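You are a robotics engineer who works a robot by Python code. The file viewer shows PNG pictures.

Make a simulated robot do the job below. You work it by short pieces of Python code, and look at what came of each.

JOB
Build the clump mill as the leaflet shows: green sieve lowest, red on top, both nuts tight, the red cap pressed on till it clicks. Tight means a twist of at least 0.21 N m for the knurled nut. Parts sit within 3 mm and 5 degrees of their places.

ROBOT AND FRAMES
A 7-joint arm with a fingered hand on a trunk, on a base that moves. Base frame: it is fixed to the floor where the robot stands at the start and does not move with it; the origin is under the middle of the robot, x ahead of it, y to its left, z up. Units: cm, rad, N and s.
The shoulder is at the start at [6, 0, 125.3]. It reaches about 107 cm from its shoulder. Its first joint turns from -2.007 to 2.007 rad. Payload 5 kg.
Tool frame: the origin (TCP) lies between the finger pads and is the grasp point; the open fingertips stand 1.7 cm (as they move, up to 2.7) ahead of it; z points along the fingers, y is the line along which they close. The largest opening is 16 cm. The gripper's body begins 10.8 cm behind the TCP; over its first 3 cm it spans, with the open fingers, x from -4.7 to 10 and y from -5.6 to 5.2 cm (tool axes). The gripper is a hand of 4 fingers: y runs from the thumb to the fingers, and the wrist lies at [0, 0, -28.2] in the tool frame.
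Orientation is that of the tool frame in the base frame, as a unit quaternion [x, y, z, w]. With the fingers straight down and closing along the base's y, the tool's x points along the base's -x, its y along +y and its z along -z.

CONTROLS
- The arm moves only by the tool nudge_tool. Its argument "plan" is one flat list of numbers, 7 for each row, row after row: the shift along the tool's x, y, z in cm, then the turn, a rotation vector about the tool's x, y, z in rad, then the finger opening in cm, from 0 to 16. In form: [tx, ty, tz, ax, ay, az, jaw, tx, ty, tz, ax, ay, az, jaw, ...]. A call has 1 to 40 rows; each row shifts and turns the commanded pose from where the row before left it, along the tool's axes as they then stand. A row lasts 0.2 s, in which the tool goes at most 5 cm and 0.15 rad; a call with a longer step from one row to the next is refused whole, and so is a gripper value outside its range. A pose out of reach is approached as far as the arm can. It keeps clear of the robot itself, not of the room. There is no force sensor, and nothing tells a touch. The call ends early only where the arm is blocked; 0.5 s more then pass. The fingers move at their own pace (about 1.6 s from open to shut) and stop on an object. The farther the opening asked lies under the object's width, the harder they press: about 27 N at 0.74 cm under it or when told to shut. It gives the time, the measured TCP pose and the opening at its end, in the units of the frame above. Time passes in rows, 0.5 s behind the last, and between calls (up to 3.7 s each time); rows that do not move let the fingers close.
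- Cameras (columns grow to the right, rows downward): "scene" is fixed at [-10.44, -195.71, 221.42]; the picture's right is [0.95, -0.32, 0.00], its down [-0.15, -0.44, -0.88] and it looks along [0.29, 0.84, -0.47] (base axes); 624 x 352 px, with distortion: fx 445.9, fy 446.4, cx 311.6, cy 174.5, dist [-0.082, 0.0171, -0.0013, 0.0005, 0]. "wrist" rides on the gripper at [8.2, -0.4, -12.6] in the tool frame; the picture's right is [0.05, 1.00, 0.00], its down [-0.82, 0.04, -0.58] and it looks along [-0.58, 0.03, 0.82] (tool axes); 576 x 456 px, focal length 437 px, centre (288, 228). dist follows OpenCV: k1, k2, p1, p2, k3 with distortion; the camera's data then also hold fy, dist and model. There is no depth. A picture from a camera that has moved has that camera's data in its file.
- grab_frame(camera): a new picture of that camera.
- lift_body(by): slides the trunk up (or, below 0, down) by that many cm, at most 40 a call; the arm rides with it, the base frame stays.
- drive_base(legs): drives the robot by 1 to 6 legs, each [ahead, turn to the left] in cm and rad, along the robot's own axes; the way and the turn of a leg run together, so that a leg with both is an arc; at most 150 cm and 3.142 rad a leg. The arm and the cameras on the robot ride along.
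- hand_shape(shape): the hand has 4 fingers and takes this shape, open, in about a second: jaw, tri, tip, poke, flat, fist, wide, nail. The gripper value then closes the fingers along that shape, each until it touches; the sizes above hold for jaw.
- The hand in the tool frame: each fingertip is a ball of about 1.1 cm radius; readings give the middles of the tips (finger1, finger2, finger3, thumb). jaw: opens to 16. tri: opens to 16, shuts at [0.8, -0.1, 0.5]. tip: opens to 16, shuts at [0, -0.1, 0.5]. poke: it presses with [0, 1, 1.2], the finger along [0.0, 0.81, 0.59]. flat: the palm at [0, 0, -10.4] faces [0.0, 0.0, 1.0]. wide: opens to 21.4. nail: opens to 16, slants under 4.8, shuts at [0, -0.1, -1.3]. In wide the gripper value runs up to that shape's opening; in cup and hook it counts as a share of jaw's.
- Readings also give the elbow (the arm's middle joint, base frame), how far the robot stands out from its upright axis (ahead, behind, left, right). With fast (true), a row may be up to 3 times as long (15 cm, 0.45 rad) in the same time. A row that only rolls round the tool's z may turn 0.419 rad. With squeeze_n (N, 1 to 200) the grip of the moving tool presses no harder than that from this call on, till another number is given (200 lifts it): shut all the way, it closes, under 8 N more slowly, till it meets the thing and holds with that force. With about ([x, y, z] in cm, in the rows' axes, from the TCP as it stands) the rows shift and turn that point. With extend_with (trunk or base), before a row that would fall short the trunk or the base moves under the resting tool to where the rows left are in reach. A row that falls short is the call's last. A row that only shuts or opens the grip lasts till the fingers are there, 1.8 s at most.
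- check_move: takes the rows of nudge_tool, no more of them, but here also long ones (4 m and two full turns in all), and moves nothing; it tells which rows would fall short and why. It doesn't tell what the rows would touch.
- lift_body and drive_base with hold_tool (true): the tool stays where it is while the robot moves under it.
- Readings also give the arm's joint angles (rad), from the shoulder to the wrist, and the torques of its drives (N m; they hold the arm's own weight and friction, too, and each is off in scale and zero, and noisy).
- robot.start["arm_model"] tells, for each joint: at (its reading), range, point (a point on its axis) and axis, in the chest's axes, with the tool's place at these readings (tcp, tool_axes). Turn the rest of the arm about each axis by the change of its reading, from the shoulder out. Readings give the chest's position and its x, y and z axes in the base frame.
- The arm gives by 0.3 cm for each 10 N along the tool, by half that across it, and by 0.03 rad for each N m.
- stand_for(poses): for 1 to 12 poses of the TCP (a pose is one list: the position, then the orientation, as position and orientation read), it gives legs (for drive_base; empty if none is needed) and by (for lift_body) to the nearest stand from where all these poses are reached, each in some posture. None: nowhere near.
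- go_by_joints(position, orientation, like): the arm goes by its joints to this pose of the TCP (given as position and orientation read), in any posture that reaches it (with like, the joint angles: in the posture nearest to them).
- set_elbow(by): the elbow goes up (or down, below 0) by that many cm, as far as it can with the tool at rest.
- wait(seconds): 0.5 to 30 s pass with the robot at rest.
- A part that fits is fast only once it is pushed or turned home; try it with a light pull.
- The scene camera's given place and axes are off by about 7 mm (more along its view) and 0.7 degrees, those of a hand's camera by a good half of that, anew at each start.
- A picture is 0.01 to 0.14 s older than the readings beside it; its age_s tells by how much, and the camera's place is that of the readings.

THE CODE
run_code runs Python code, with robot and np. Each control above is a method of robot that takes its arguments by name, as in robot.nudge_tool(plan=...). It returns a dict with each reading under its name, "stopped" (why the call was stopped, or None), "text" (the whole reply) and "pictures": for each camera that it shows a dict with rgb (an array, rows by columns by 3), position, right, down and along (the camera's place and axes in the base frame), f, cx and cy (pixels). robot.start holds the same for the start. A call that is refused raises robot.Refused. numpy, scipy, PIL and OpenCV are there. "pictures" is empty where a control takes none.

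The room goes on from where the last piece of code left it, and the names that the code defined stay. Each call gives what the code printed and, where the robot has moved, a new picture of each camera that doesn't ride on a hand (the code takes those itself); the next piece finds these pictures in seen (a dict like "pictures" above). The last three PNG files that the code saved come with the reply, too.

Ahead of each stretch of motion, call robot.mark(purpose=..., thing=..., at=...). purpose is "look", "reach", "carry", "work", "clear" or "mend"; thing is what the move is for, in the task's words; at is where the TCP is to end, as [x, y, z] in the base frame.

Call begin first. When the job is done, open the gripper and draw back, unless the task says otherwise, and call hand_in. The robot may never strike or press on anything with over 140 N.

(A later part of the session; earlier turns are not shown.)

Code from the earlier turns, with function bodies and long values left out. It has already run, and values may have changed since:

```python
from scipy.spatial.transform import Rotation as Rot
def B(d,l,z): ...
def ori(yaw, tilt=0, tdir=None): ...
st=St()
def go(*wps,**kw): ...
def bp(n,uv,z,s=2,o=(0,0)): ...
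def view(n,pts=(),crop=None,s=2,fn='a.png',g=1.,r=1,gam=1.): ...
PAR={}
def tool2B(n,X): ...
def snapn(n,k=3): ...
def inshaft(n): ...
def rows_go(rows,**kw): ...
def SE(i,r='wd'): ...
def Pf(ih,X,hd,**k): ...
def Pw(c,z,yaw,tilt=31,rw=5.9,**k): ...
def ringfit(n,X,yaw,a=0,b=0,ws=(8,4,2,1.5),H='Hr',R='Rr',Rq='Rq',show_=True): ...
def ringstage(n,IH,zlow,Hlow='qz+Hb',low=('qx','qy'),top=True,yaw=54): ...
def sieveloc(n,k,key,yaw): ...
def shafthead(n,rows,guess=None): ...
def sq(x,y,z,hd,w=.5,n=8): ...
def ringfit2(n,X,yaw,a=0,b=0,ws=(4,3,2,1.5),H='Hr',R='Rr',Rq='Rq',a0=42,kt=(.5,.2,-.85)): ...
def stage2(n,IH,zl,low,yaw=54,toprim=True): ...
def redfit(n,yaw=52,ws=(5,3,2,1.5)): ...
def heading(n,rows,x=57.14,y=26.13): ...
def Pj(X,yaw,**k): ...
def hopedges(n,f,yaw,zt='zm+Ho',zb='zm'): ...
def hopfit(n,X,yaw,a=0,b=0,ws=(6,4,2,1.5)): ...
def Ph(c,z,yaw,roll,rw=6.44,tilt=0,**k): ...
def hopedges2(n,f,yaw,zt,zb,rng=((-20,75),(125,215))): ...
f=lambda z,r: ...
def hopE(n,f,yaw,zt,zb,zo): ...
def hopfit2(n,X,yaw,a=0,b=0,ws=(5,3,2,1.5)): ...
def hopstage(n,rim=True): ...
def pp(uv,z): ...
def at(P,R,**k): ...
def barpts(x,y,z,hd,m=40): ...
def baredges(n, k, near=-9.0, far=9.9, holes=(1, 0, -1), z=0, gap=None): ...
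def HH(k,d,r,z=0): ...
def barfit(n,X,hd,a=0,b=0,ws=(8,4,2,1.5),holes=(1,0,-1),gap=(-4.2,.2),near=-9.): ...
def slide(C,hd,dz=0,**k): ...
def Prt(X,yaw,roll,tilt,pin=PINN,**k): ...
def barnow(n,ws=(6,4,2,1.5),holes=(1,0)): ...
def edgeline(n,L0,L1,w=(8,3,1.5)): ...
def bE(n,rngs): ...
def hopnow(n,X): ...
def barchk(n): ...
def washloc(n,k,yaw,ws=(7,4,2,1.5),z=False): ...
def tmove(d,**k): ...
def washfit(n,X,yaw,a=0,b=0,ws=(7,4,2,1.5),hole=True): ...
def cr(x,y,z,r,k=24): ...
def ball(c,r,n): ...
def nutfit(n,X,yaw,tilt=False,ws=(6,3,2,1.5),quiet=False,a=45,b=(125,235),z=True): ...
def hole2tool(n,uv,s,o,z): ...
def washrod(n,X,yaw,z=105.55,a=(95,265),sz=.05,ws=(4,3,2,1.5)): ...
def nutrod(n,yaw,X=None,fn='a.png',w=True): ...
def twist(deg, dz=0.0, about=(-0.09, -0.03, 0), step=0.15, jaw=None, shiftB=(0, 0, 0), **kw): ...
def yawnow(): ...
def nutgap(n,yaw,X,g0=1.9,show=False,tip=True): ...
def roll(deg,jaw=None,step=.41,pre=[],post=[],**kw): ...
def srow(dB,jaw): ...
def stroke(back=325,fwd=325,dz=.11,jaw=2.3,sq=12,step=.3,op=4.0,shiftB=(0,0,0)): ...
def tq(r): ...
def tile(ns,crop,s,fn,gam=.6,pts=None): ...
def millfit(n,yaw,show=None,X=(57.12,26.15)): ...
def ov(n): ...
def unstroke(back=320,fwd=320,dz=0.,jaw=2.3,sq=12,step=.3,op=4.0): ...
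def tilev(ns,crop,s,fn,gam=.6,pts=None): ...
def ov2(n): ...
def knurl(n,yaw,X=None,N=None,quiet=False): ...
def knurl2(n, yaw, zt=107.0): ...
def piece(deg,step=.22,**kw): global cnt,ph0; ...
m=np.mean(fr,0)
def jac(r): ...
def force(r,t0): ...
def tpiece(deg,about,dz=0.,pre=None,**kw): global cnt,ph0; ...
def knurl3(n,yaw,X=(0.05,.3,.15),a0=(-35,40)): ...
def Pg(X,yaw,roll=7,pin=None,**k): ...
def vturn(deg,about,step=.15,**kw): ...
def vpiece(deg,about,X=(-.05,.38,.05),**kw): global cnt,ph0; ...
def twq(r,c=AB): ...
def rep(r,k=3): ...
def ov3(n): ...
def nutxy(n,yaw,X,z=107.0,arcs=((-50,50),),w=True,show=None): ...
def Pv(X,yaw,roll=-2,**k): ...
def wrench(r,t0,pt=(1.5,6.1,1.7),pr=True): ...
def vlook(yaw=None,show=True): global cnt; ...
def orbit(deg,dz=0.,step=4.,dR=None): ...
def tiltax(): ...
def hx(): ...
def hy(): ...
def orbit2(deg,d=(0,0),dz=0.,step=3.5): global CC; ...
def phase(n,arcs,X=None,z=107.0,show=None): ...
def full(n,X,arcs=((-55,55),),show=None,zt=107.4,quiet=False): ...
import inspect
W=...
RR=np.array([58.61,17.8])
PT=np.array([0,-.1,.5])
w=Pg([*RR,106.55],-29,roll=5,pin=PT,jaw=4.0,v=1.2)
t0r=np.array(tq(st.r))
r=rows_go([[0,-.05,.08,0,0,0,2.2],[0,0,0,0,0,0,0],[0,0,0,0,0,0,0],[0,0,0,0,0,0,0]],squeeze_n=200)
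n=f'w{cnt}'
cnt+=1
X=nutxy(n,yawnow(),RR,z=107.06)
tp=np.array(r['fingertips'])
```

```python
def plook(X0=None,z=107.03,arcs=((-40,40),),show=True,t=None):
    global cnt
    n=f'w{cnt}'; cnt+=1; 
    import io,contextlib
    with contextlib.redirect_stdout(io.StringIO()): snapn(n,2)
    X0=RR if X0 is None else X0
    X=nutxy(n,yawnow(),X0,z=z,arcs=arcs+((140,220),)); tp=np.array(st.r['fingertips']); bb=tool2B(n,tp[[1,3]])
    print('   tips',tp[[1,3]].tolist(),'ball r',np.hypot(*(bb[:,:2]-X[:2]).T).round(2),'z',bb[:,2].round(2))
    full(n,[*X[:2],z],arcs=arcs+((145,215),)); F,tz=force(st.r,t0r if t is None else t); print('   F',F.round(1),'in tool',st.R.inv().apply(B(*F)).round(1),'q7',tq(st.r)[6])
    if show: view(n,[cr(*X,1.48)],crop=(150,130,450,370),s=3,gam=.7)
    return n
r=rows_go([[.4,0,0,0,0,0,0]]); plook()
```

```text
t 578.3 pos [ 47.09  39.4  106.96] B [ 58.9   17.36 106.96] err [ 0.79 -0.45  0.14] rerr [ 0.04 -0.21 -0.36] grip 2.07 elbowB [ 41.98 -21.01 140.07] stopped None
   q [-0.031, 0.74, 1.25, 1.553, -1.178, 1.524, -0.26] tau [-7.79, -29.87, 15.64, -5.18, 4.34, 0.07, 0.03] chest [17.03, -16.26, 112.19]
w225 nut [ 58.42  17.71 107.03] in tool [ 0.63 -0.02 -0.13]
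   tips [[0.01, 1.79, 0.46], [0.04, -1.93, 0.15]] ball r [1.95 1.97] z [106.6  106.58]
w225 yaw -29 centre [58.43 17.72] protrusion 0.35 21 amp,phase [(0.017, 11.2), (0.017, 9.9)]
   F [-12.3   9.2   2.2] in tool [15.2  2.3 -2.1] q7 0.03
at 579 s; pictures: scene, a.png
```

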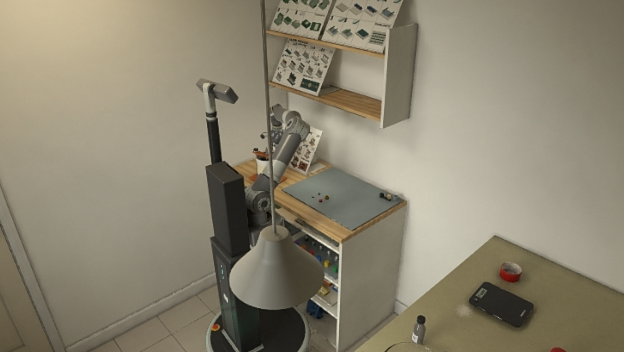

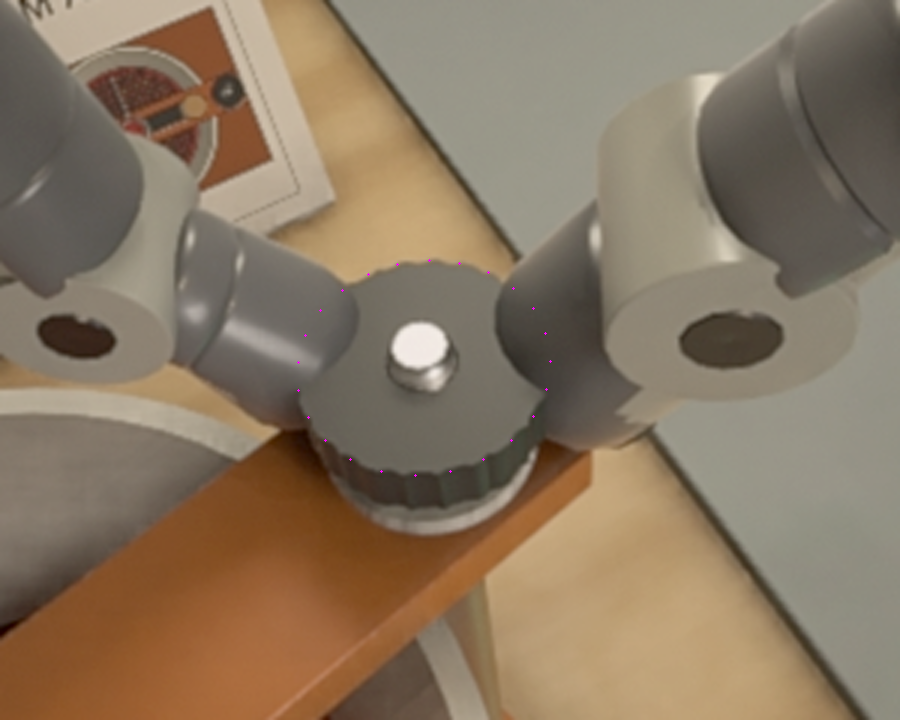

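```python
r=rows_go([[-.8,-.2,0,0,0,0,0]]); plook(show=False)
r=vturn(25,(.63,-.02,.3),step=.15); plook()
```

```text
t 579.2 pos [ 47.07  39.39 106.86] B [ 58.87  17.35 106.86] err [-0.01 -0.18  0.05] rerr [ 0.27 -0.22 -0.36] grip 2.02 elbowB [ 42.2  -21.15 139.81] stopped None
   q [-0.024, 0.74, 1.25, 1.555, -1.175, 1.52, -0.269] tau [-1.67, -28.55, 10.76, -6.51, 1.51, 0.21, -0.02] chest [16.95, -16.16, 112.26]
w226 nut [ 58.28  17.74 107.03] in tool [ 0.75  0.01 -0.17]
   tips [[0.01, 1.79, 0.46], [0.04, -1.93, 0.15]] ball r [1.97 2.03] z [106.57 106.54]
w226 yaw -29 centre [58.29 17.74] protrusion 0.35 21 amp,phase [(0.017, 11.2), (0.017, 9.9)]
   F [-4.3  1.4  0. ] in tool [ 4.5 -0.9 -0.1] q7 -0.02
t 580.2 pos [ 47.8   38.76 106.88] B [ 59.29  16.49 106.88] err [ 0.81 -0.55  0.07] rerr [-0.03 -0.51 -0.4 ] grip 1.14 elbowB [ 41.06 -20.23 141.4 ] stopped None
   q [-0.049, 0.695, 1.194, 1.569, -1.155, 1.503, 0.169] tau [-10.93, -27.23, 17.0, -6.09, 4.67, -1.29, 0.1] chest [16.96, -16.32, 112.22]
[[3.0, 9.64, 0.43], [0.0, 0.35, 0.0], [-2.99, 9.62, 0.42], [-0.07, -1.19, 0.01]] yaw -54.0
w227 nut [ 58.83  17.84 107.03] in tool [ 1.38  0.41 -0.11]
   tips [[0.0, 0.35, 0.0], [-0.07, -1.19, 0.01]] ball r [1.39 2.15] z [106.93 106.78]
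w227 yaw -54 centre [58.93 17.83] protrusion 0.31 5 amp,phase [(0.007, 4.9), (0.058, 14.7)]
   F [-10.8  16.8  -1.8] in tool [19.9  1.   1.9] q7 0.1
at 580 s; pictures: scene, a.png
```

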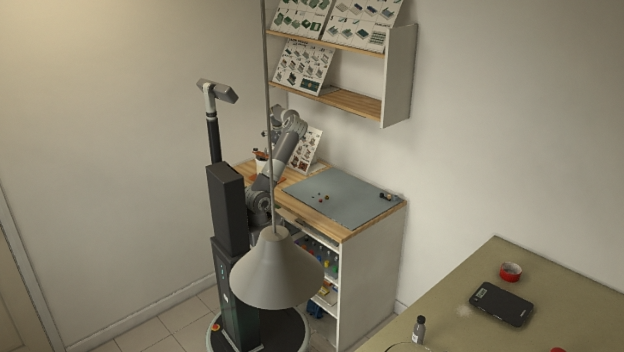

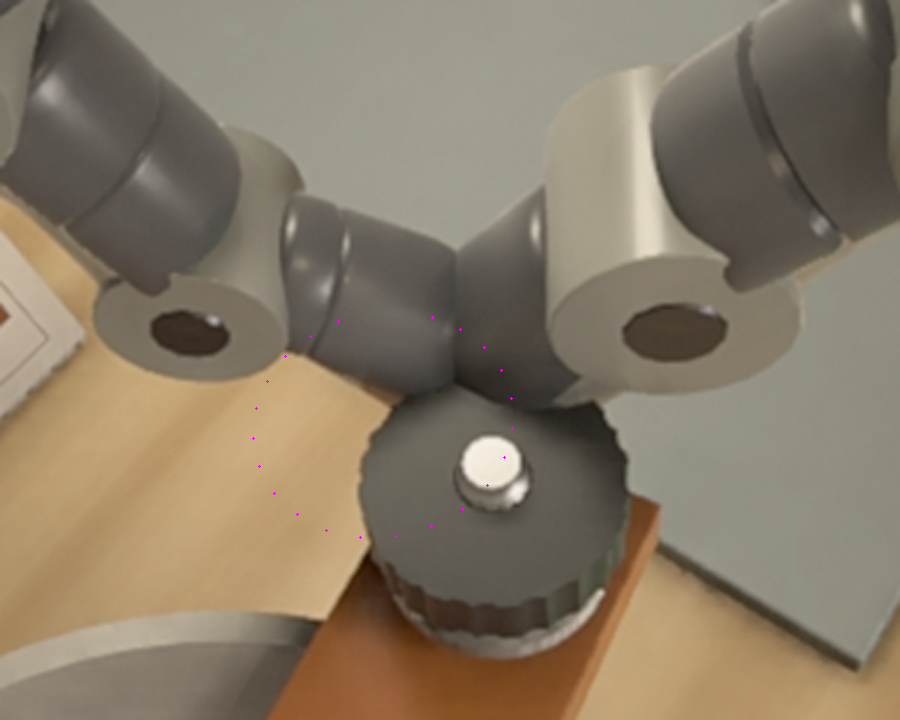

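```python
robot.mark(purpose='mend',thing='right knurled nut',at=list(st.p+[0,0,2.2]))
r=rows_go([[-1.0,0,0,0,0,0,3.0],[0,0,0,0,0,0,4.4],[.3,0,-1.2,0,0,0,4.4],[1.,-.2,-1.1,0,0,0,4.4]]); print(r['fingertips'])
n=f'w{cnt}'; cnt+=1; snapn(n,3)
X=nutxy(n,yawnow(),[58.1,17.5],z=107.03,arcs=((-50,50),(140,220)))
full(n,X,arcs=((-55,55),(135,225)))
view(n,[cr(*X,1.48),cr(56.58,26.1,105.25,.8)],gam=.7)
```

```text
t 581.9 pos [ 46.55  38.97 109.15] B [ 58.23  17.18 109.15] err [ 0.02 -0.15  0.07] rerr [ 0.03 -0.3  -0.28] grip 4.41 elbowB [ 40.2  -20.07 141.71] stopped None
   q [-0.047, 0.672, 1.225, 1.548, -1.152, 1.552, 0.148] tau [0.73, -30.4, 8.8, -7.47, 0.01, -0.4, -0.08] chest [16.83, -16.19, 112.2]
[[2.99, 12.37, -1.43], [0.01, 3.19, 0.59], [-3.01, 12.46, -1.46], [-0.03, -3.58, 0.43]]
[array([ 38.72,  41.82, 121.64]), array([ 38.72,  41.82, 121.64])] 6.149540336663418
w228 nut [ 58.19  17.79 107.03] in tool [0.54 0.08 2.15]
w228 yaw -54 centre [57.49 17.71] protrusion 0.15 6 amp,phase [(0.013, 11.5), (0.012, 14.2)]
at 582 s; pictures: scene, a.png
```

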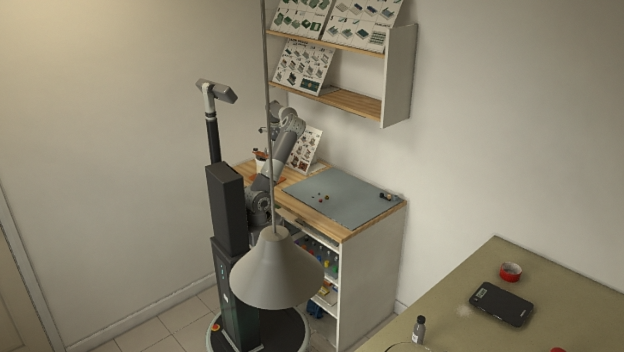

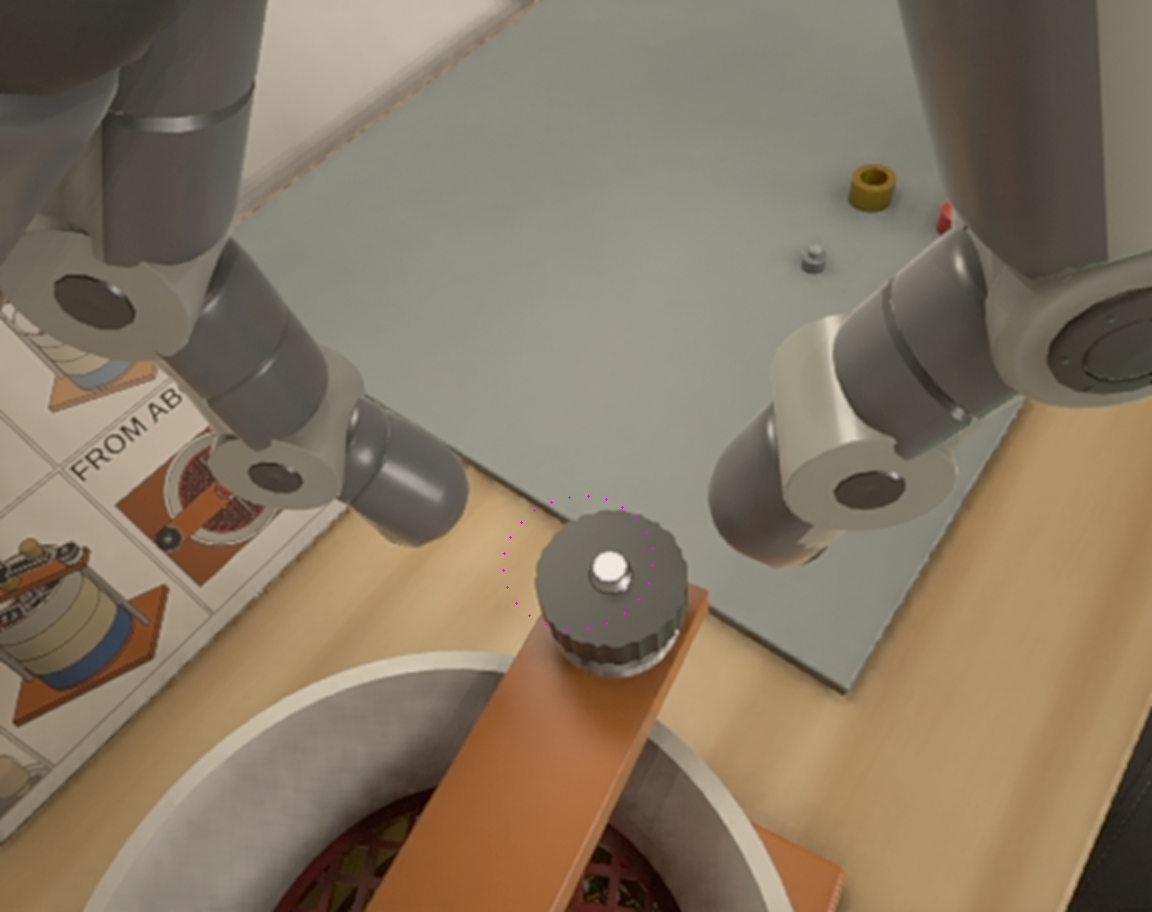

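```python
n='w228'
X=bp(n,np.array([[305.5,287.]]),107.03)[0]; print(X)
X=nutxy(n,yawnow(),X,z=107.03,arcs=((-50,50),(140,220)))
full(n,X,arcs=((-55,55),(135,225)),show=(250,235,360,345))
for m,X0 in [('w227',None)]:
    X1=bp(m,np.array([[150+493/3,130+485/3]]),107.03)[0]; X1=nutxy(m,-54,X1,z=107.03,arcs=((100,260),)); full(m,X1,arcs=((135,225),))
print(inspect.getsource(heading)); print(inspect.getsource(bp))
```

```text
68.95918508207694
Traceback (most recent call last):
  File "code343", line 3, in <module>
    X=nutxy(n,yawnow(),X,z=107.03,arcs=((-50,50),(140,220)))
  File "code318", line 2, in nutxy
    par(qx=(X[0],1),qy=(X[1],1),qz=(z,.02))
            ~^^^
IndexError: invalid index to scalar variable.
at 582 s; pictures: none, as the robot has not moved
```

```python
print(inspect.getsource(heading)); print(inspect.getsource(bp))
n='w228'
X=bp(n,np.array([[305.5,287.]]),107.03,1)[0]; print(X)
X=nutxy(n,yawnow(),X,z=107.03,arcs=((-50,50),(140,220)))
full(n,X,arcs=((-55,55),(135,225)),show=(250,235,360,345))
m='w227'
X1=bp(m,np.array([[150+493/3,130+485/3]]),107.03,1)[0]; X1=nutxy(m,-54,X1,z=107.03,arcs=((100,260),)); full(m,X1,arcs=((135,225),))
```

```text
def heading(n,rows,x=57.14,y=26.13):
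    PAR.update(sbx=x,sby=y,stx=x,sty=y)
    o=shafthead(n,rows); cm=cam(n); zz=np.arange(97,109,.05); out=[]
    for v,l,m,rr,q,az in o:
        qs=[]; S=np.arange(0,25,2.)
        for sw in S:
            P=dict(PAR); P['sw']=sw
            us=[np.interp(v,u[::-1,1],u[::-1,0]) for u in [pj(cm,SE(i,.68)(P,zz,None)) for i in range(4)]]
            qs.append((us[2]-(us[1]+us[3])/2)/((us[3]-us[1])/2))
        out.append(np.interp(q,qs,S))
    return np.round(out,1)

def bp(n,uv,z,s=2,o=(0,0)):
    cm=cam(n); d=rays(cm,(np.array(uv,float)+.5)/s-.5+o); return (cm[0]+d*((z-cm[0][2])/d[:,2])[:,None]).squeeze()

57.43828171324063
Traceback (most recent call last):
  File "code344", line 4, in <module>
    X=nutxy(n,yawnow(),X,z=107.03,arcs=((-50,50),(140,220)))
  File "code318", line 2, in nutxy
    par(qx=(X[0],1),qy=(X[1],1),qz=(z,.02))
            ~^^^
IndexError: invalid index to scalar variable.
at 582 s; pictures: none, as the robot has not moved
```

```python
n='w228'
X=bp(n,[[305.5,287.]],107.03,1); print(X)
X=nutxy(n,yawnow(),X,z=107.03,arcs=((-50,50),(140,220)))
full(n,X,arcs=((-55,55),(135,225)),show=(250,235,360,345))
m='w227'
X1=bp(m,[[150+493/3,130+485/3]],107.03,1); X1=nutxy(m,-54,X1,z=107.03,arcs=((100,260),)); full(m,X1,arcs=((135,225),))
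```

```text
[ 57.44  17.67 107.03]
w228 nut [ 57.47  17.7  107.03] in tool [ 0.89 -0.56  2.09]
w228 yaw -54 centre [57.45 17.69] protrusion 0.37 21 amp,phase [(0.017, 13.2), (0.014, 12.2)]
w227 nut [ 57.36  17.76 107.03] in tool [ 2.17 -0.83 -0.23]
w227 yaw -54 centre [57.35 17.75] protrusion 0.38 21 amp,phase [(0.013, 13.2)]
at 582 s; pictures: a.png
```

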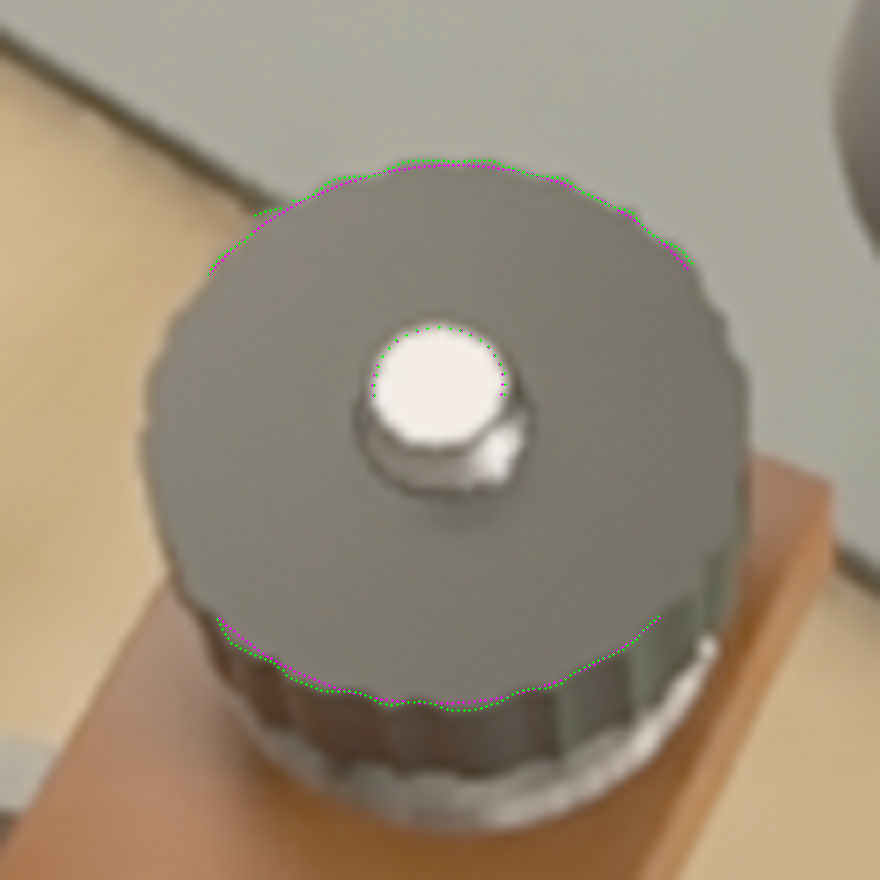

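```python
n='w228'
P=bp(n,[[376,905],[480,720],[535,630],[704,592],[640,720],[556,905]],105.25,2); print(P.round(2))
print('headings',np.degrees(np.arctan2(*(P[0]-P[2])[[1,0]])),np.degrees(np.arctan2(*(P[5]-P[3])[[1,0]])))
RR=np.array([57.45,17.7]); PT=np.array([0,-.12,.3]); ERR=np.array([.02,-.15,.12])
robot.mark(purpose='reach',thing='right knurled nut',at=list(B(*RR,106.9)))
def Pn(X,yaw,z=106.55,roll=5,**k):
    w=Pg([X[0],X[1],z],yaw,roll=roll,pin=PT,**k); w['p']=w['p']-ERR; return w
r=go(Pn(RR,-50,z=108.2,jaw=4.0,v=1.2,n=1),Pn(RR,-48,jaw=4.0,v=1.)); plook()
```

```text
[[ 57.56  24.68 105.25]
 [ 58.29  21.08 105.25]
 [ 58.63  18.96 105.25]
 [ 56.25  16.19 105.25]
 [ 55.74  19.2  105.25]
 [ 55.    22.72 105.25]]
headings 100.58170545448206 100.87507426104813
t 583.0 pos [ 45.59  39.13 106.84] B [ 57.41  17.71 106.84] err [-0.06 -0.25  0.1 ] rerr [-0.13 -0.28 -0.25] grip 3.96 elbowB [ 41.16 -20.04 141.06] stopped None
   q [-0.052, 0.698, 1.227, 1.592, -1.157, 1.499, 0.105] tau [0.41, -30.29, 9.36, -7.75, -0.03, -0.45, 0.02] chest [16.82, -16.19, 112.2]
w229 nut [ 57.4   17.67 107.03] in tool [ 0.03 -0.04 -0.2 ]
   tips [[-0.03, 3.13, 0.55], [0.0, -3.28, 0.59]] ball r [3.22 3.16] z [106.56 105.96]
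w229 yaw -48 centre [57.39 17.66] protrusion 0.35 21 amp,phase [(0.018, 13.2), (0.015, 12.6)]
   F [0.7 0.1 0.6] in tool [-0.4  0.7 -0.6] q7 0.02
at 583 s; pictures: scene, a.png
```

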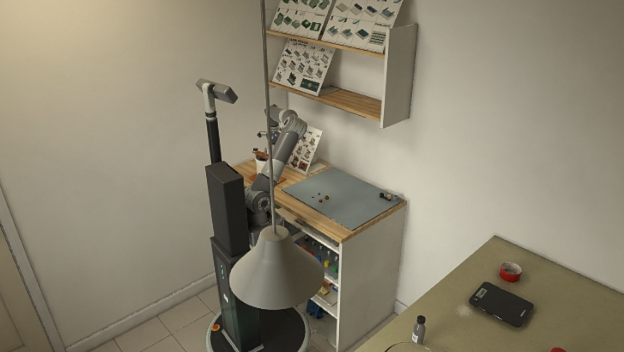

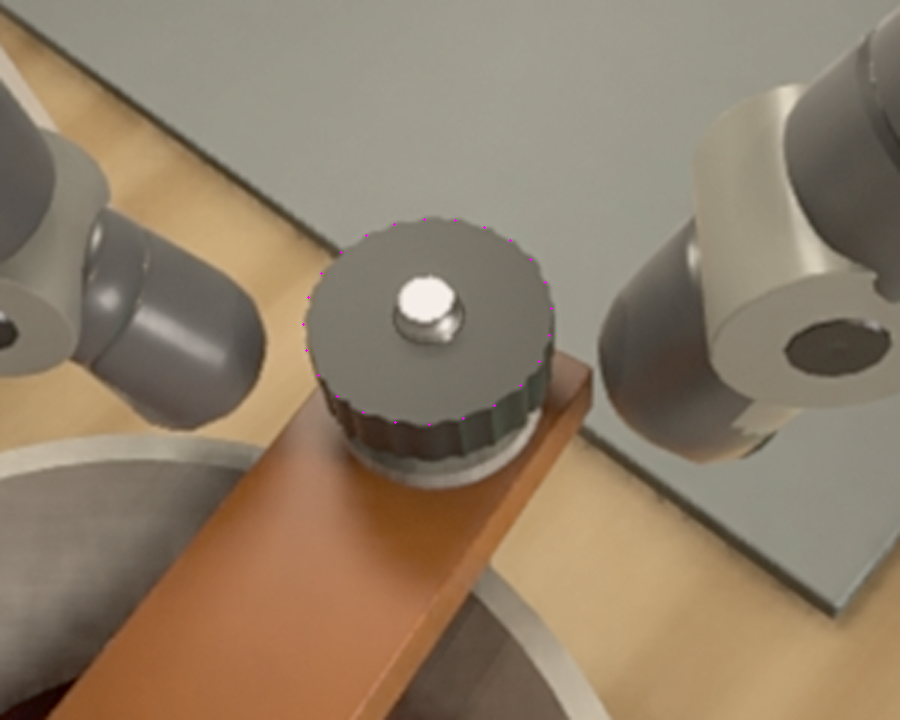

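```python
robot.mark(purpose='work',thing='right knurled nut',at=list(st.p))
t0r=np.array(tq(st.r))
r=go(Pn(RR+[-.02,0],-48,z=106.65,roll=3.5,jaw=3.4,n=1),dict(jaw=0,n=1,blend=0),dict(n=2),squeeze_n=12); plook()
```

```text
t 585.3 pos [ 45.5   39.27 107.07] B [ 57.39  17.87 107.07] err [-0.13 -0.1   0.23] rerr [ 0.01 -0.05 -0.35] grip 1.79 elbowB [ 41.33 -19.48 140.73] stopped None
   q [-0.075, 0.707, 1.21, 1.559, -1.157, 1.541, 0.073] tau [-0.34, -28.45, 7.28, -7.12, -0.39, -1.0, -0.08] chest [16.91, -16.29, 112.27]
w230 nut [ 57.42  17.8  107.03] in tool [-0.03 -0.05  0.07]
   tips [[-0.01, 1.84, 0.62], [-0.08, -2.16, 0.31]] ball r [1.92 2.09] z [106.6  106.66]
w230 yaw -48 centre [57.41 17.79] protrusion 0.36 21 amp,phase [(0.018, 5.2), (0.013, 4.0)]
   F [ 2.   1.9 -5.4] in tool [0.  2.4 5.6] q7 -0.08
at 586 s; pictures: scene, a.png
```

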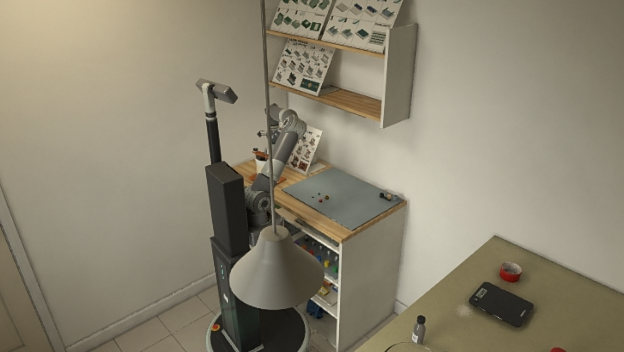

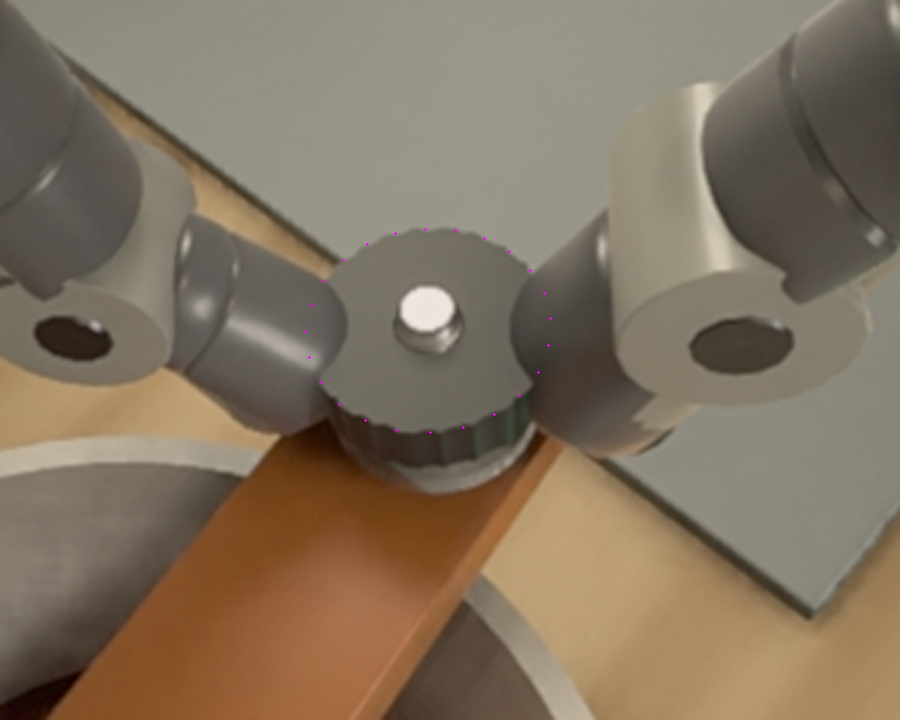

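```python
AB=(-.03,-.1,.4)
r=vturn(22.5,AB); plook(show=False)
r=vturn(37.5,AB); plook()
```

```text
t 586.8 pos [ 45.55  39.24 106.88] B [ 57.42  17.82 106.88] err [-0.11 -0.13  0.04] rerr [ 0.    0.28 -0.43] grip 1.79 elbowB [ 40.32 -18.63 141.17] stopped None
   q [-0.11, 0.682, 1.157, 1.55, -1.131, 1.539, 0.454] tau [1.18, -28.37, 6.57, -7.59, -0.7, -0.63, 0.01] chest [16.91, -16.28, 112.27]
[[3.0, 9.34, 0.57], [-0.01, 1.84, 0.62], [-3.03, 9.87, 0.29], [-0.08, -2.16, 0.31]] yaw -70.5
w231 nut [ 57.42  17.81 107.03] in tool [ 0.1  -0.04 -0.17]
   tips [[-0.01, 1.84, 0.62], [-0.08, -2.16, 0.31]] ball r [1.92 2.1 ] z [106.35 106.43]
w231 yaw -71 centre [57.41 17.8 ] protrusion 0.35 21 amp,phase [(0.016, 0.5), (0.013, 14.8)]
   F [ 2.5 -0.8 -4. ] in tool [-1.6  1.8  4.1] q7 0.01
t 588.4 pos [ 45.49  39.26 107.21] B [ 57.37  17.86 107.21] err [-0.21 -0.07  0.37] rerr [ 0.25  0.02 -0.3 ] grip 1.82 elbowB [ 39.27 -16.68 142.27] stopped None
   q [-0.19, 0.641, 1.051, 1.52, -1.086, 1.553, 1.068] tau [1.79, -23.53, 2.56, -5.16, -1.49, -0.62, -0.05] chest [16.89, -16.31, 112.28]
[[3.0, 9.34, 0.57], [0.01, 1.97, 0.62], [-3.03, 9.87, 0.29], [-0.08, -2.16, 0.31]] yaw -108.0
w232 nut [ 57.39  17.71 107.03] in tool [-0.11  0.01  0.14]
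   tips [[0.01, 1.97, 0.62], [-0.08, -2.16, 0.31]] ball r [1.99 2.15] z [106.68 106.73]
w232 yaw -108 centre [57.39 17.71] protrusion 0.38 20 amp,phase [(0.017, 7.2), (0.018, 7.5)]
   F [  5.   -2.8 -13.5] in tool [-1.1  4.8 13.8] q7 -0.05
at 589 s; pictures: scene, a.png
```

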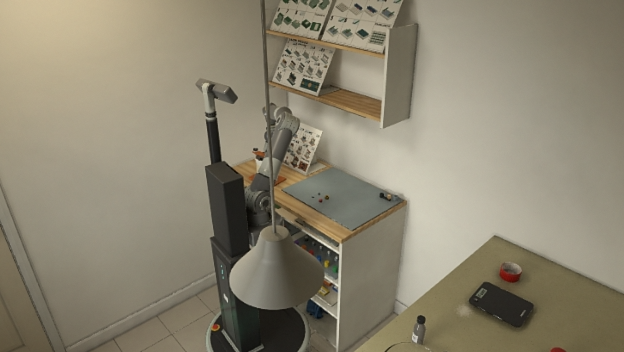

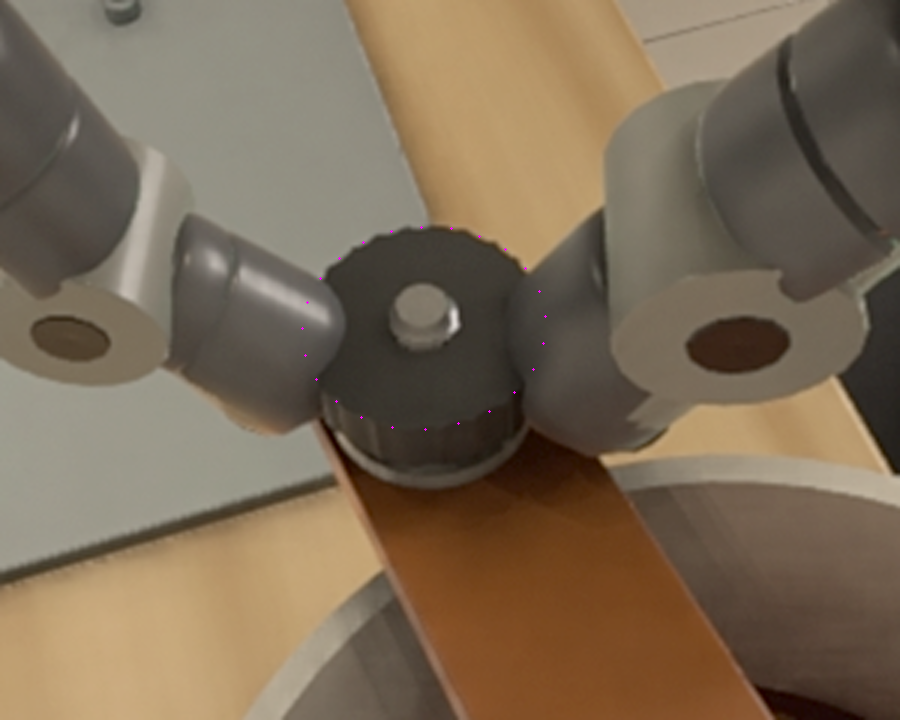

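```python
def vrows(deg,about,jaw,R,step=.15):
    n=int(np.ceil(abs(np.radians(deg))/step-1e-6)); a=np.radians(deg)/n; ax=R.inv().apply([0,0,-1.]); c=np.array(about,float); Rz=Rot.from_rotvec(ax*a)
    return [[*(c-Rz.apply(c)),*(ax*a),jaw]]*n
def bite(back,fwd,sq=12,op=3.5,pre=(0,0,0),AB=AB):
    rows=[[0,0,0,0,0,0,op]]+vrows(-back,AB,op,st.R)+([[*pre,0,0,0,op]] if any(pre) else [])+[[0,0,0,0,0,0,0]]*2+(vrows(fwd,AB,0,st.R) if fwd else [])
    r=rows_go(rows,squeeze_n=sq); print('yaw',round(yawnow(),1)); return r
r=bite(61,67.5); plook()
```

```text
t 594.4 pos [ 45.56  39.18 107.14] B [ 57.4   17.76 107.14] err [-0.14 -0.14  0.3 ] rerr [ 0.28 -0.15 -0.21] grip 2.07 elbowB [ 39.42 -16.87 141.96] stopped None
   q [-0.194, 0.641, 1.045, 1.518, -1.089, 1.559, 1.176] tau [1.11, -26.2, 5.09, -6.44, -0.26, -0.22, -0.07] chest [16.82, -16.27, 112.24]
yaw -114.5
w233 nut [ 57.37  17.78 107.03] in tool [-0.01 -0.09  0.04]
   tips [[0.02, 1.89, 0.58], [-0.04, -2.3, 0.46]] ball r [2.01 2.18] z [106.62 106.47]
w233 yaw -115 centre [57.37 17.78] protrusion 0.4 20 amp,phase [(0.015, 1.1), (0.018, 1.3)]
   F [ 1.1 -1.8 -7. ] in tool [-1.2  1.3  7.1] q7 -0.07
at 596 s; pictures: scene, a.png
```

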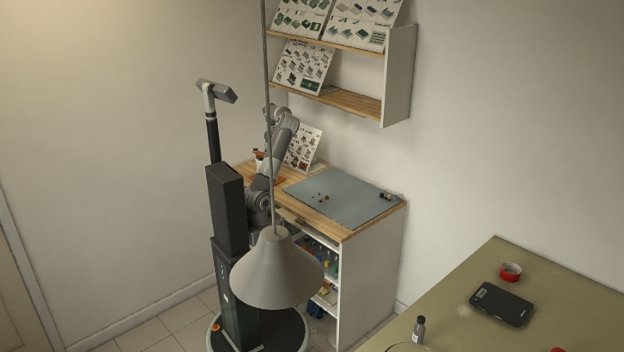

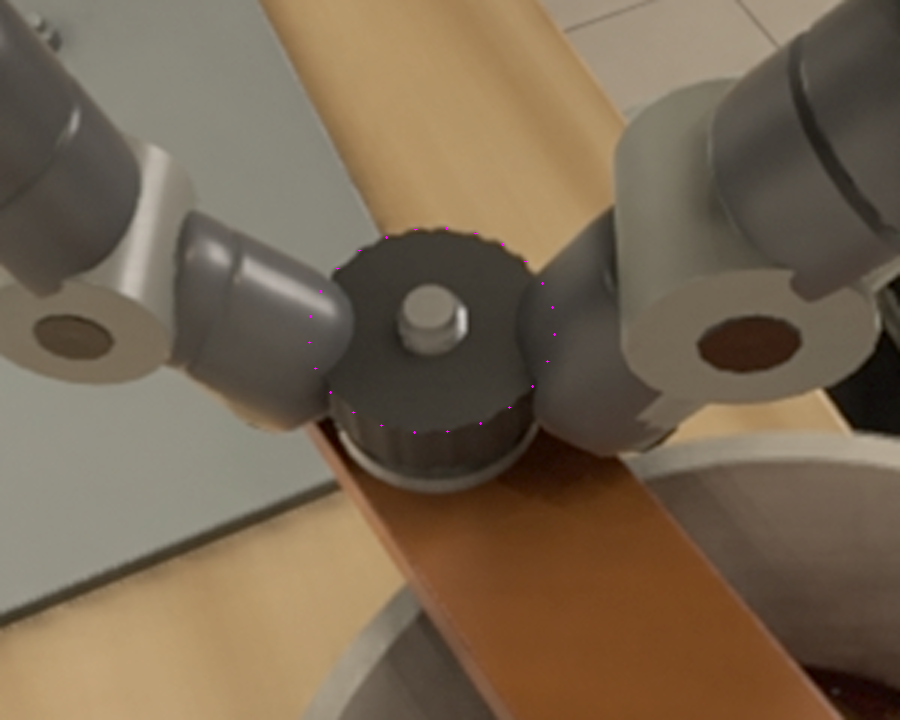

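```python
r=bite(67.5,67.5); plook()
```

```text
t 602.4 pos [ 45.56  39.17 107.13] B [ 57.4   17.75 107.13] err [-0.14 -0.15  0.29] rerr [ 0.21  0.26 -0.53] grip 2.25 elbowB [ 39.35 -16.75 142.03] stopped None
   q [-0.197, 0.641, 1.04, 1.513, -1.082, 1.566, 1.173] tau [0.27, -26.97, 5.42, -6.68, -0.09, -0.15, 0.02] chest [16.73, -16.28, 112.12]
yaw -114.5
w234 nut [ 57.4   17.79 107.03] in tool [ 0.03 -0.08  0.08]
   tips [[-0.07, 1.9, 0.49], [0.02, -2.21, 0.38]] ball r [2.   2.11] z [106.73 106.62]
w234 yaw -115 centre [57.4  17.79] protrusion 0.39 21 amp,phase [(0.014, 14.6), (0.016, 0.0)]
   F [ 0.3 -1.5 -5.7] in tool [-1.2  0.5  5.8] q7 0.02
at 603 s; pictures: scene, a.png
```

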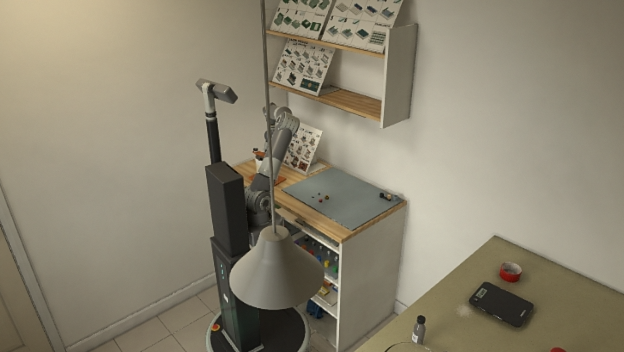

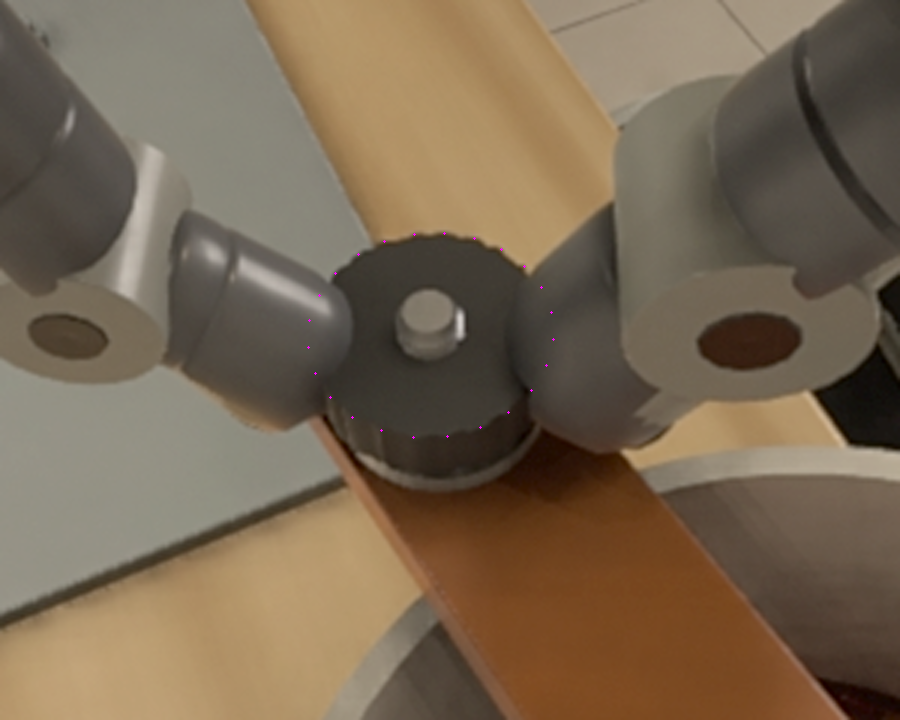

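```python
r=bite(67.5,0); plook(show=False)
r=vturn(22.5,AB); plook(show=False)
r=vturn(22.5,AB); plook(show=False)
r=vturn(22.5,AB); plook()
```

```text
t 606.8 pos [ 45.72  39.21 106.77] B [ 57.56  17.73 106.77] err [ 0.09 -0.16 -0.07] rerr [ 0.45 -0.17 -0.51] grip 2.08 elbowB [ 41.14 -19.64 140.76] stopped None
   q [-0.066, 0.709, 1.215, 1.567, -1.157, 1.529, 0.068] tau [-0.84, -29.17, 9.09, -6.44, 0.57, -0.06, -0.07] chest [16.76, -16.24, 112.13]
yaw -47.0
w235 nut [ 57.36  17.74 107.03] in tool [ 0.12 -0.11 -0.25]
   tips [[-0.03, 2.05, 0.6], [0.02, -2.21, 0.38]] ball r [2.22 2.05] z [106.33 106.26]
w235 yaw -47 centre [57.37 17.74] protrusion 0.4 21 amp,phase [(0.015, 3.6), (0.015, 2.8)]
   F [-2.2  0.2 -2.3] in tool [ 1.6 -1.6  2.2] q7 -0.07
t 607.9 pos [ 45.52  39.26 106.9 ] B [ 57.4   17.85 106.9 ] err [-0.14 -0.11  0.06] rerr [-0.05 -0.1  -0.42] grip 1.92 elbowB [ 40.74 -18.81 141.39] stopped None
   q [-0.112, 0.681, 1.159, 1.555, -1.136, 1.532, 0.449] tau [1.63, -27.86, 5.43, -6.68, -0.94, 0.26, -0.03] chest [16.89, -16.17, 112.32]
[[3.0, 9.55, 0.4], [-0.03, 2.05, 0.6], [-2.95, 9.7, 0.43], [0.04, -2.24, 0.48]] yaw -69.5
w236 nut [ 57.34  17.68 107.03] in tool [-0.2  -0.08 -0.16]
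   tips [[-0.03, 2.05, 0.6], [0.04, -2.24, 0.48]] ball r [2.18 2.12] z [106.41 106.26]
w236 yaw -70 centre [57.34 17.68] protrusion 0.47 21 amp,phase [(0.021, 10.7), (0.005, 9.4)]
   F [ 1.7 -4.7 -4.4] in tool [-5.  -0.3  4.4] q7 -0.03
t 609.9 pos [ 45.56  39.11 106.9 ] B [ 57.38  17.7  106.9 ] err [-0.13 -0.24  0.06] rerr [ 0.29 -0.15 -0.46] grip 1.92 elbowB [ 40.04 -17.52 141.86] stopped None
   q [-0.147, 0.656, 1.107, 1.545, -1.112, 1.536, 0.819] tau [-0.28, -27.96, 6.7, -7.19, -0.16, -0.55, -0.05] chest [16.88, -16.18, 112.21]
[[3.05, 9.51, 0.47], [0.01, 1.84, 0.57], [-3.05, 9.52, 0.55], [0.04, -2.24, 0.48]] yaw -92.0
w237 nut [ 57.36  17.76 107.03] in tool [ 0.08 -0.09 -0.13]
   tips [[0.01, 1.84, 0.57], [0.04, -2.24, 0.48]] ball r [1.97 2.11] z [106.45 106.28]
w237 yaw -92 centre [57.36 17.76] protrusion 0.38 21 amp,phase [(0.015, 9.3), (0.013, 10.7)]
   F [ 1.   0.3 -4.7] in tool [0.4 0.7 4.7] q7 -0.05
t 611.0 pos [ 45.53  39.06 106.95] B [ 57.33  17.67 106.95] err [-0.17 -0.26  0.11] rerr [ 0.04 -0.07 -0.38] grip 1.86 elbowB [ 39.08 -16.85 142.58] stopped None
   q [-0.206, 0.632, 1.023, 1.52, -1.072, 1.555, 1.171] tau [-0.2, -29.41, 6.14, -7.26, -0.01, -0.54, 0.1] chest [16.89, -16.17, 112.21]
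[[3.06, 9.61, 0.38], [0.01, 2.02, 0.75], [-3.0, 9.51, 0.41], [0.04, -2.24, 0.48]] yaw -114.5
w238 nut [ 57.44  17.8  107.03] in tool [ 0.14 -0.04 -0.08]
   tips [[0.01, 2.02, 0.75], [0.04, -2.24, 0.48]] ball r [2.11 2.16] z [106.33 106.34]
w238 yaw -115 centre [57.43 17.8 ] protrusion 0.4 20 amp,phase [(0.013, 11.1), (0.016, 11.8)]
   F [ 0.6  0.1 -3.4] in tool [0.3 0.3 3.4] q7 0.1
at 611 s; pictures: scene, a.png
```

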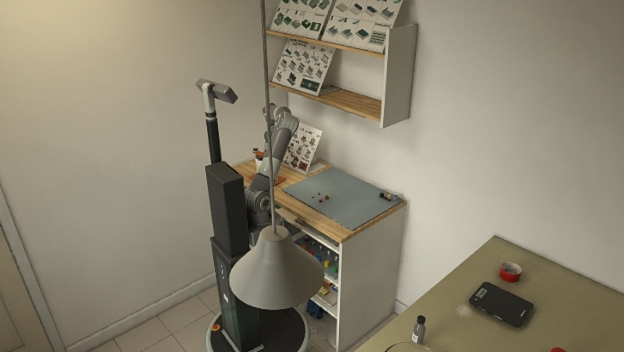

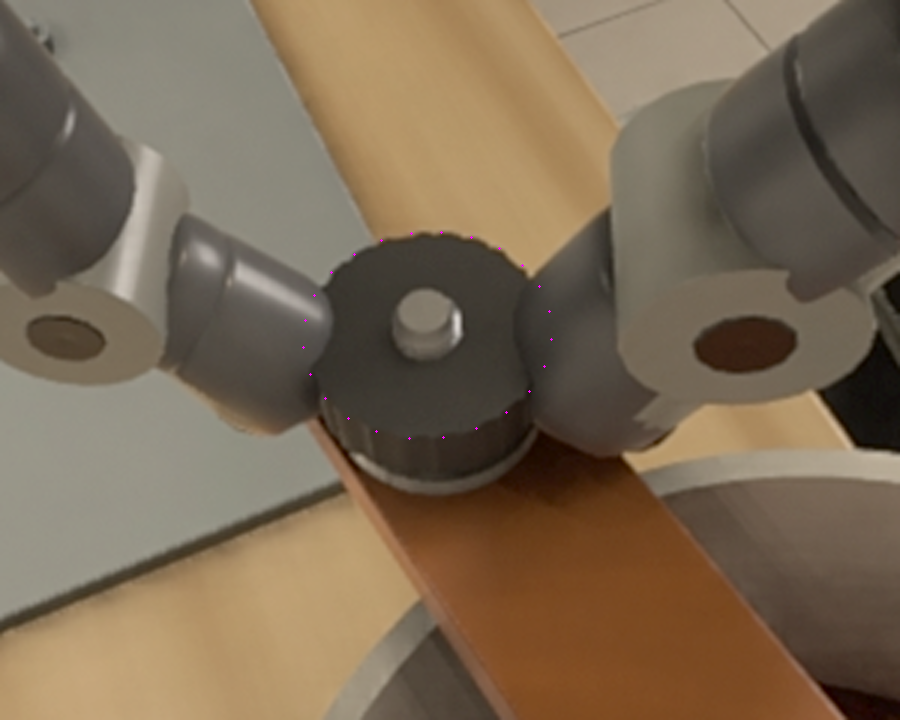

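```python
r=bite(59.5,0,sq=20,pre=(.05,0,-.12)); plook()
```

```text
t 615.8 pos [ 45.35  39.16 106.98] B [ 57.2   17.83 106.98] err [-0.24 -0.23  0.02] rerr [ 0.24 -0.27 -0.22] grip 2.44 elbowB [ 40.81 -19.25 141.32] stopped None
   q [-0.086, 0.689, 1.189, 1.566, -1.141, 1.527, 0.199] tau [0.7, -32.95, 9.86, -8.12, 0.21, 0.12, -0.02] chest [16.9, -16.13, 112.26]
yaw -55.0
w239 nut [ 57.27  17.6  107.03] in tool [-0.13 -0.08 -0.12]
   tips [[-0.03, 2.14, 0.56], [-0.06, -2.35, 0.27]] ball r [2.26 2.24] z [106.5 106.5]
w239 yaw -55 centre [57.27 17.6 ] protrusion 0.4 21 amp,phase [(0.015, 12.6), (0.015, 12.5)]
   F [-1.7 -2.2  4.6] in tool [-0.8 -2.4 -4.8] q7 -0.02
at 616 s; pictures: scene, a.png
```

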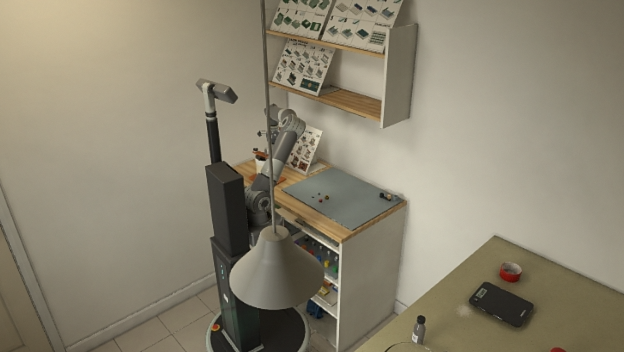

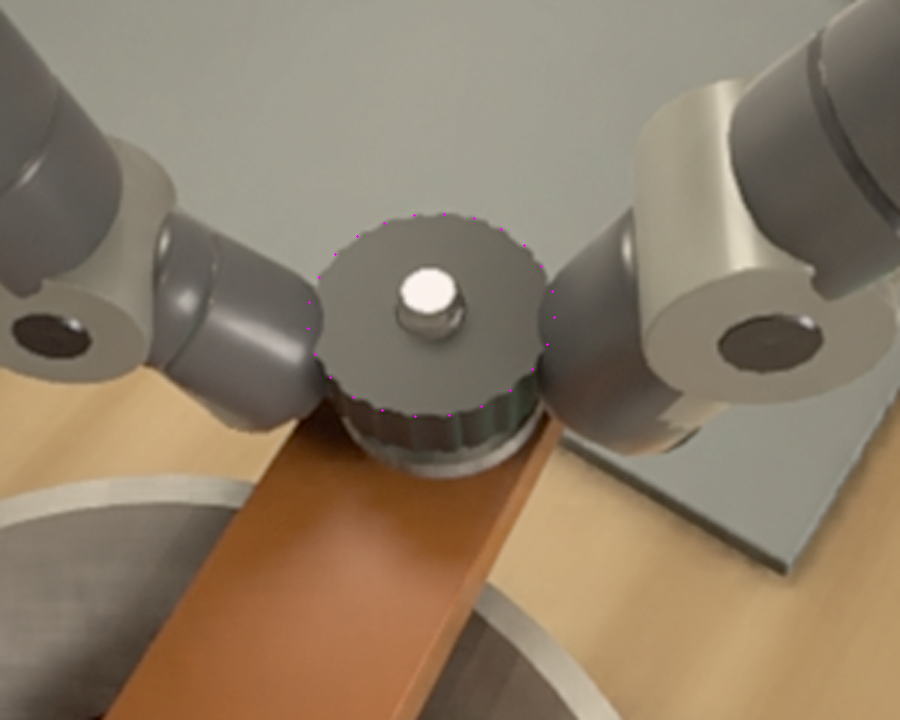

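```python
for i in range(3):
    r=vturn(7.5,(-.05,-.1,.4)); plook(show=(i==2))
```

```text
t 616.4 pos [ 45.33  39.17 107.  ] B [ 57.19  17.85 107.  ] err [-0.28 -0.22  0.04] rerr [ 0.1  -0.13 -0.05] grip 2.43 elbowB [ 40.74 -19.37 141.32] stopped None
   q [-0.093, 0.688, 1.185, 1.566, -1.147, 1.529, 0.328] tau [0.17, -33.0, 9.17, -8.3, 0.23, 0.28, 0.14] chest [16.77, -16.15, 112.35]
[[3.06, 9.61, 0.38], [0.01, 2.17, 0.58], [-3.03, 10.03, 0.31], [-0.06, -2.35, 0.27]] yaw -62.5
w240 nut [ 57.3   17.78 107.03] in tool [-0.14 -0.04 -0.1 ]
   tips [[0.01, 2.17, 0.58], [-0.06, -2.35, 0.27]] ball r [2.25 2.28] z [106.49 106.51]
w240 yaw -62 centre [57.3  17.78] protrusion 0.4 21 amp,phase [(0.015, 12.0), (0.014, 12.1)]
   F [-2.  -2.6  4.8] in tool [-1.4 -2.7 -5. ] q7 0.14
t 617.0 pos [ 45.32  39.34 107.01] B [ 57.25  18.01 107.01] err [-0.3  -0.05  0.05] rerr [ 0.22 -0.34  0.19] grip 2.39 elbowB [ 40.22 -18.49 141.52] stopped None
   q [-0.11, 0.675, 1.161, 1.56, -1.133, 1.529, 0.45] tau [2.24, -31.98, 6.58, -7.99, -0.71, 0.76, -0.01] chest [16.77, -16.13, 112.35]
[[3.06, 9.61, 0.38], [0.01, 2.17, 0.58], [-3.03, 10.03, 0.31], [-0.06, -2.35, 0.27]] yaw -70.0
w241 nut [ 57.37  17.8  107.03] in tool [-0.25 -0.01 -0.08]
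   tips [[0.01, 2.17, 0.58], [-0.06, -2.35, 0.27]] ball r [2.24 2.32] z [106.52 106.53]
w241 yaw -70 centre [57.37 17.8 ] protrusion 0.39 21 amp,phase [(0.018, 11.8), (0.015, 12.0)]
   F [-0.  -6.9  3.2] in tool [-6.5 -2.2 -3.3] q7 -0.01
t 617.6 pos [ 45.14  39.39 106.91] B [ 57.1   18.12 106.91] err [-0.49  0.   -0.05] rerr [ 0.38 -0.21  0.11] grip 2.31 elbowB [ 39.97 -17.96 142.  ] stopped None
   q [-0.127, 0.663, 1.136, 1.555, -1.117, 1.524, 0.576] tau [3.91, -32.61, 5.21, -7.42, -0.84, 1.64, 0.16] chest [16.86, -15.96, 112.34]
[[2.98, 9.51, 0.52], [0.01, 2.17, 0.58], [-3.03, 10.03, 0.31], [0.04, -2.3, 0.28]] yaw -77.5
w242 nut [ 57.29  17.76 107.03] in tool [-0.37  0.02 -0.07]
   tips [[0.01, 2.17, 0.58], [0.04, -2.3, 0.28]] ball r [2.22 2.33] z [106.53 106.53]
w242 yaw -77 centre [57.3  17.76] protrusion 0.39 21 amp,phase [(0.012, 11.8), (0.016, 11.3)]
   F [ -0.9 -11.3   4.4] in tool [-10.8  -3.1  -4.6] q7 0.16
at 618 s; pictures: scene, a.png
```

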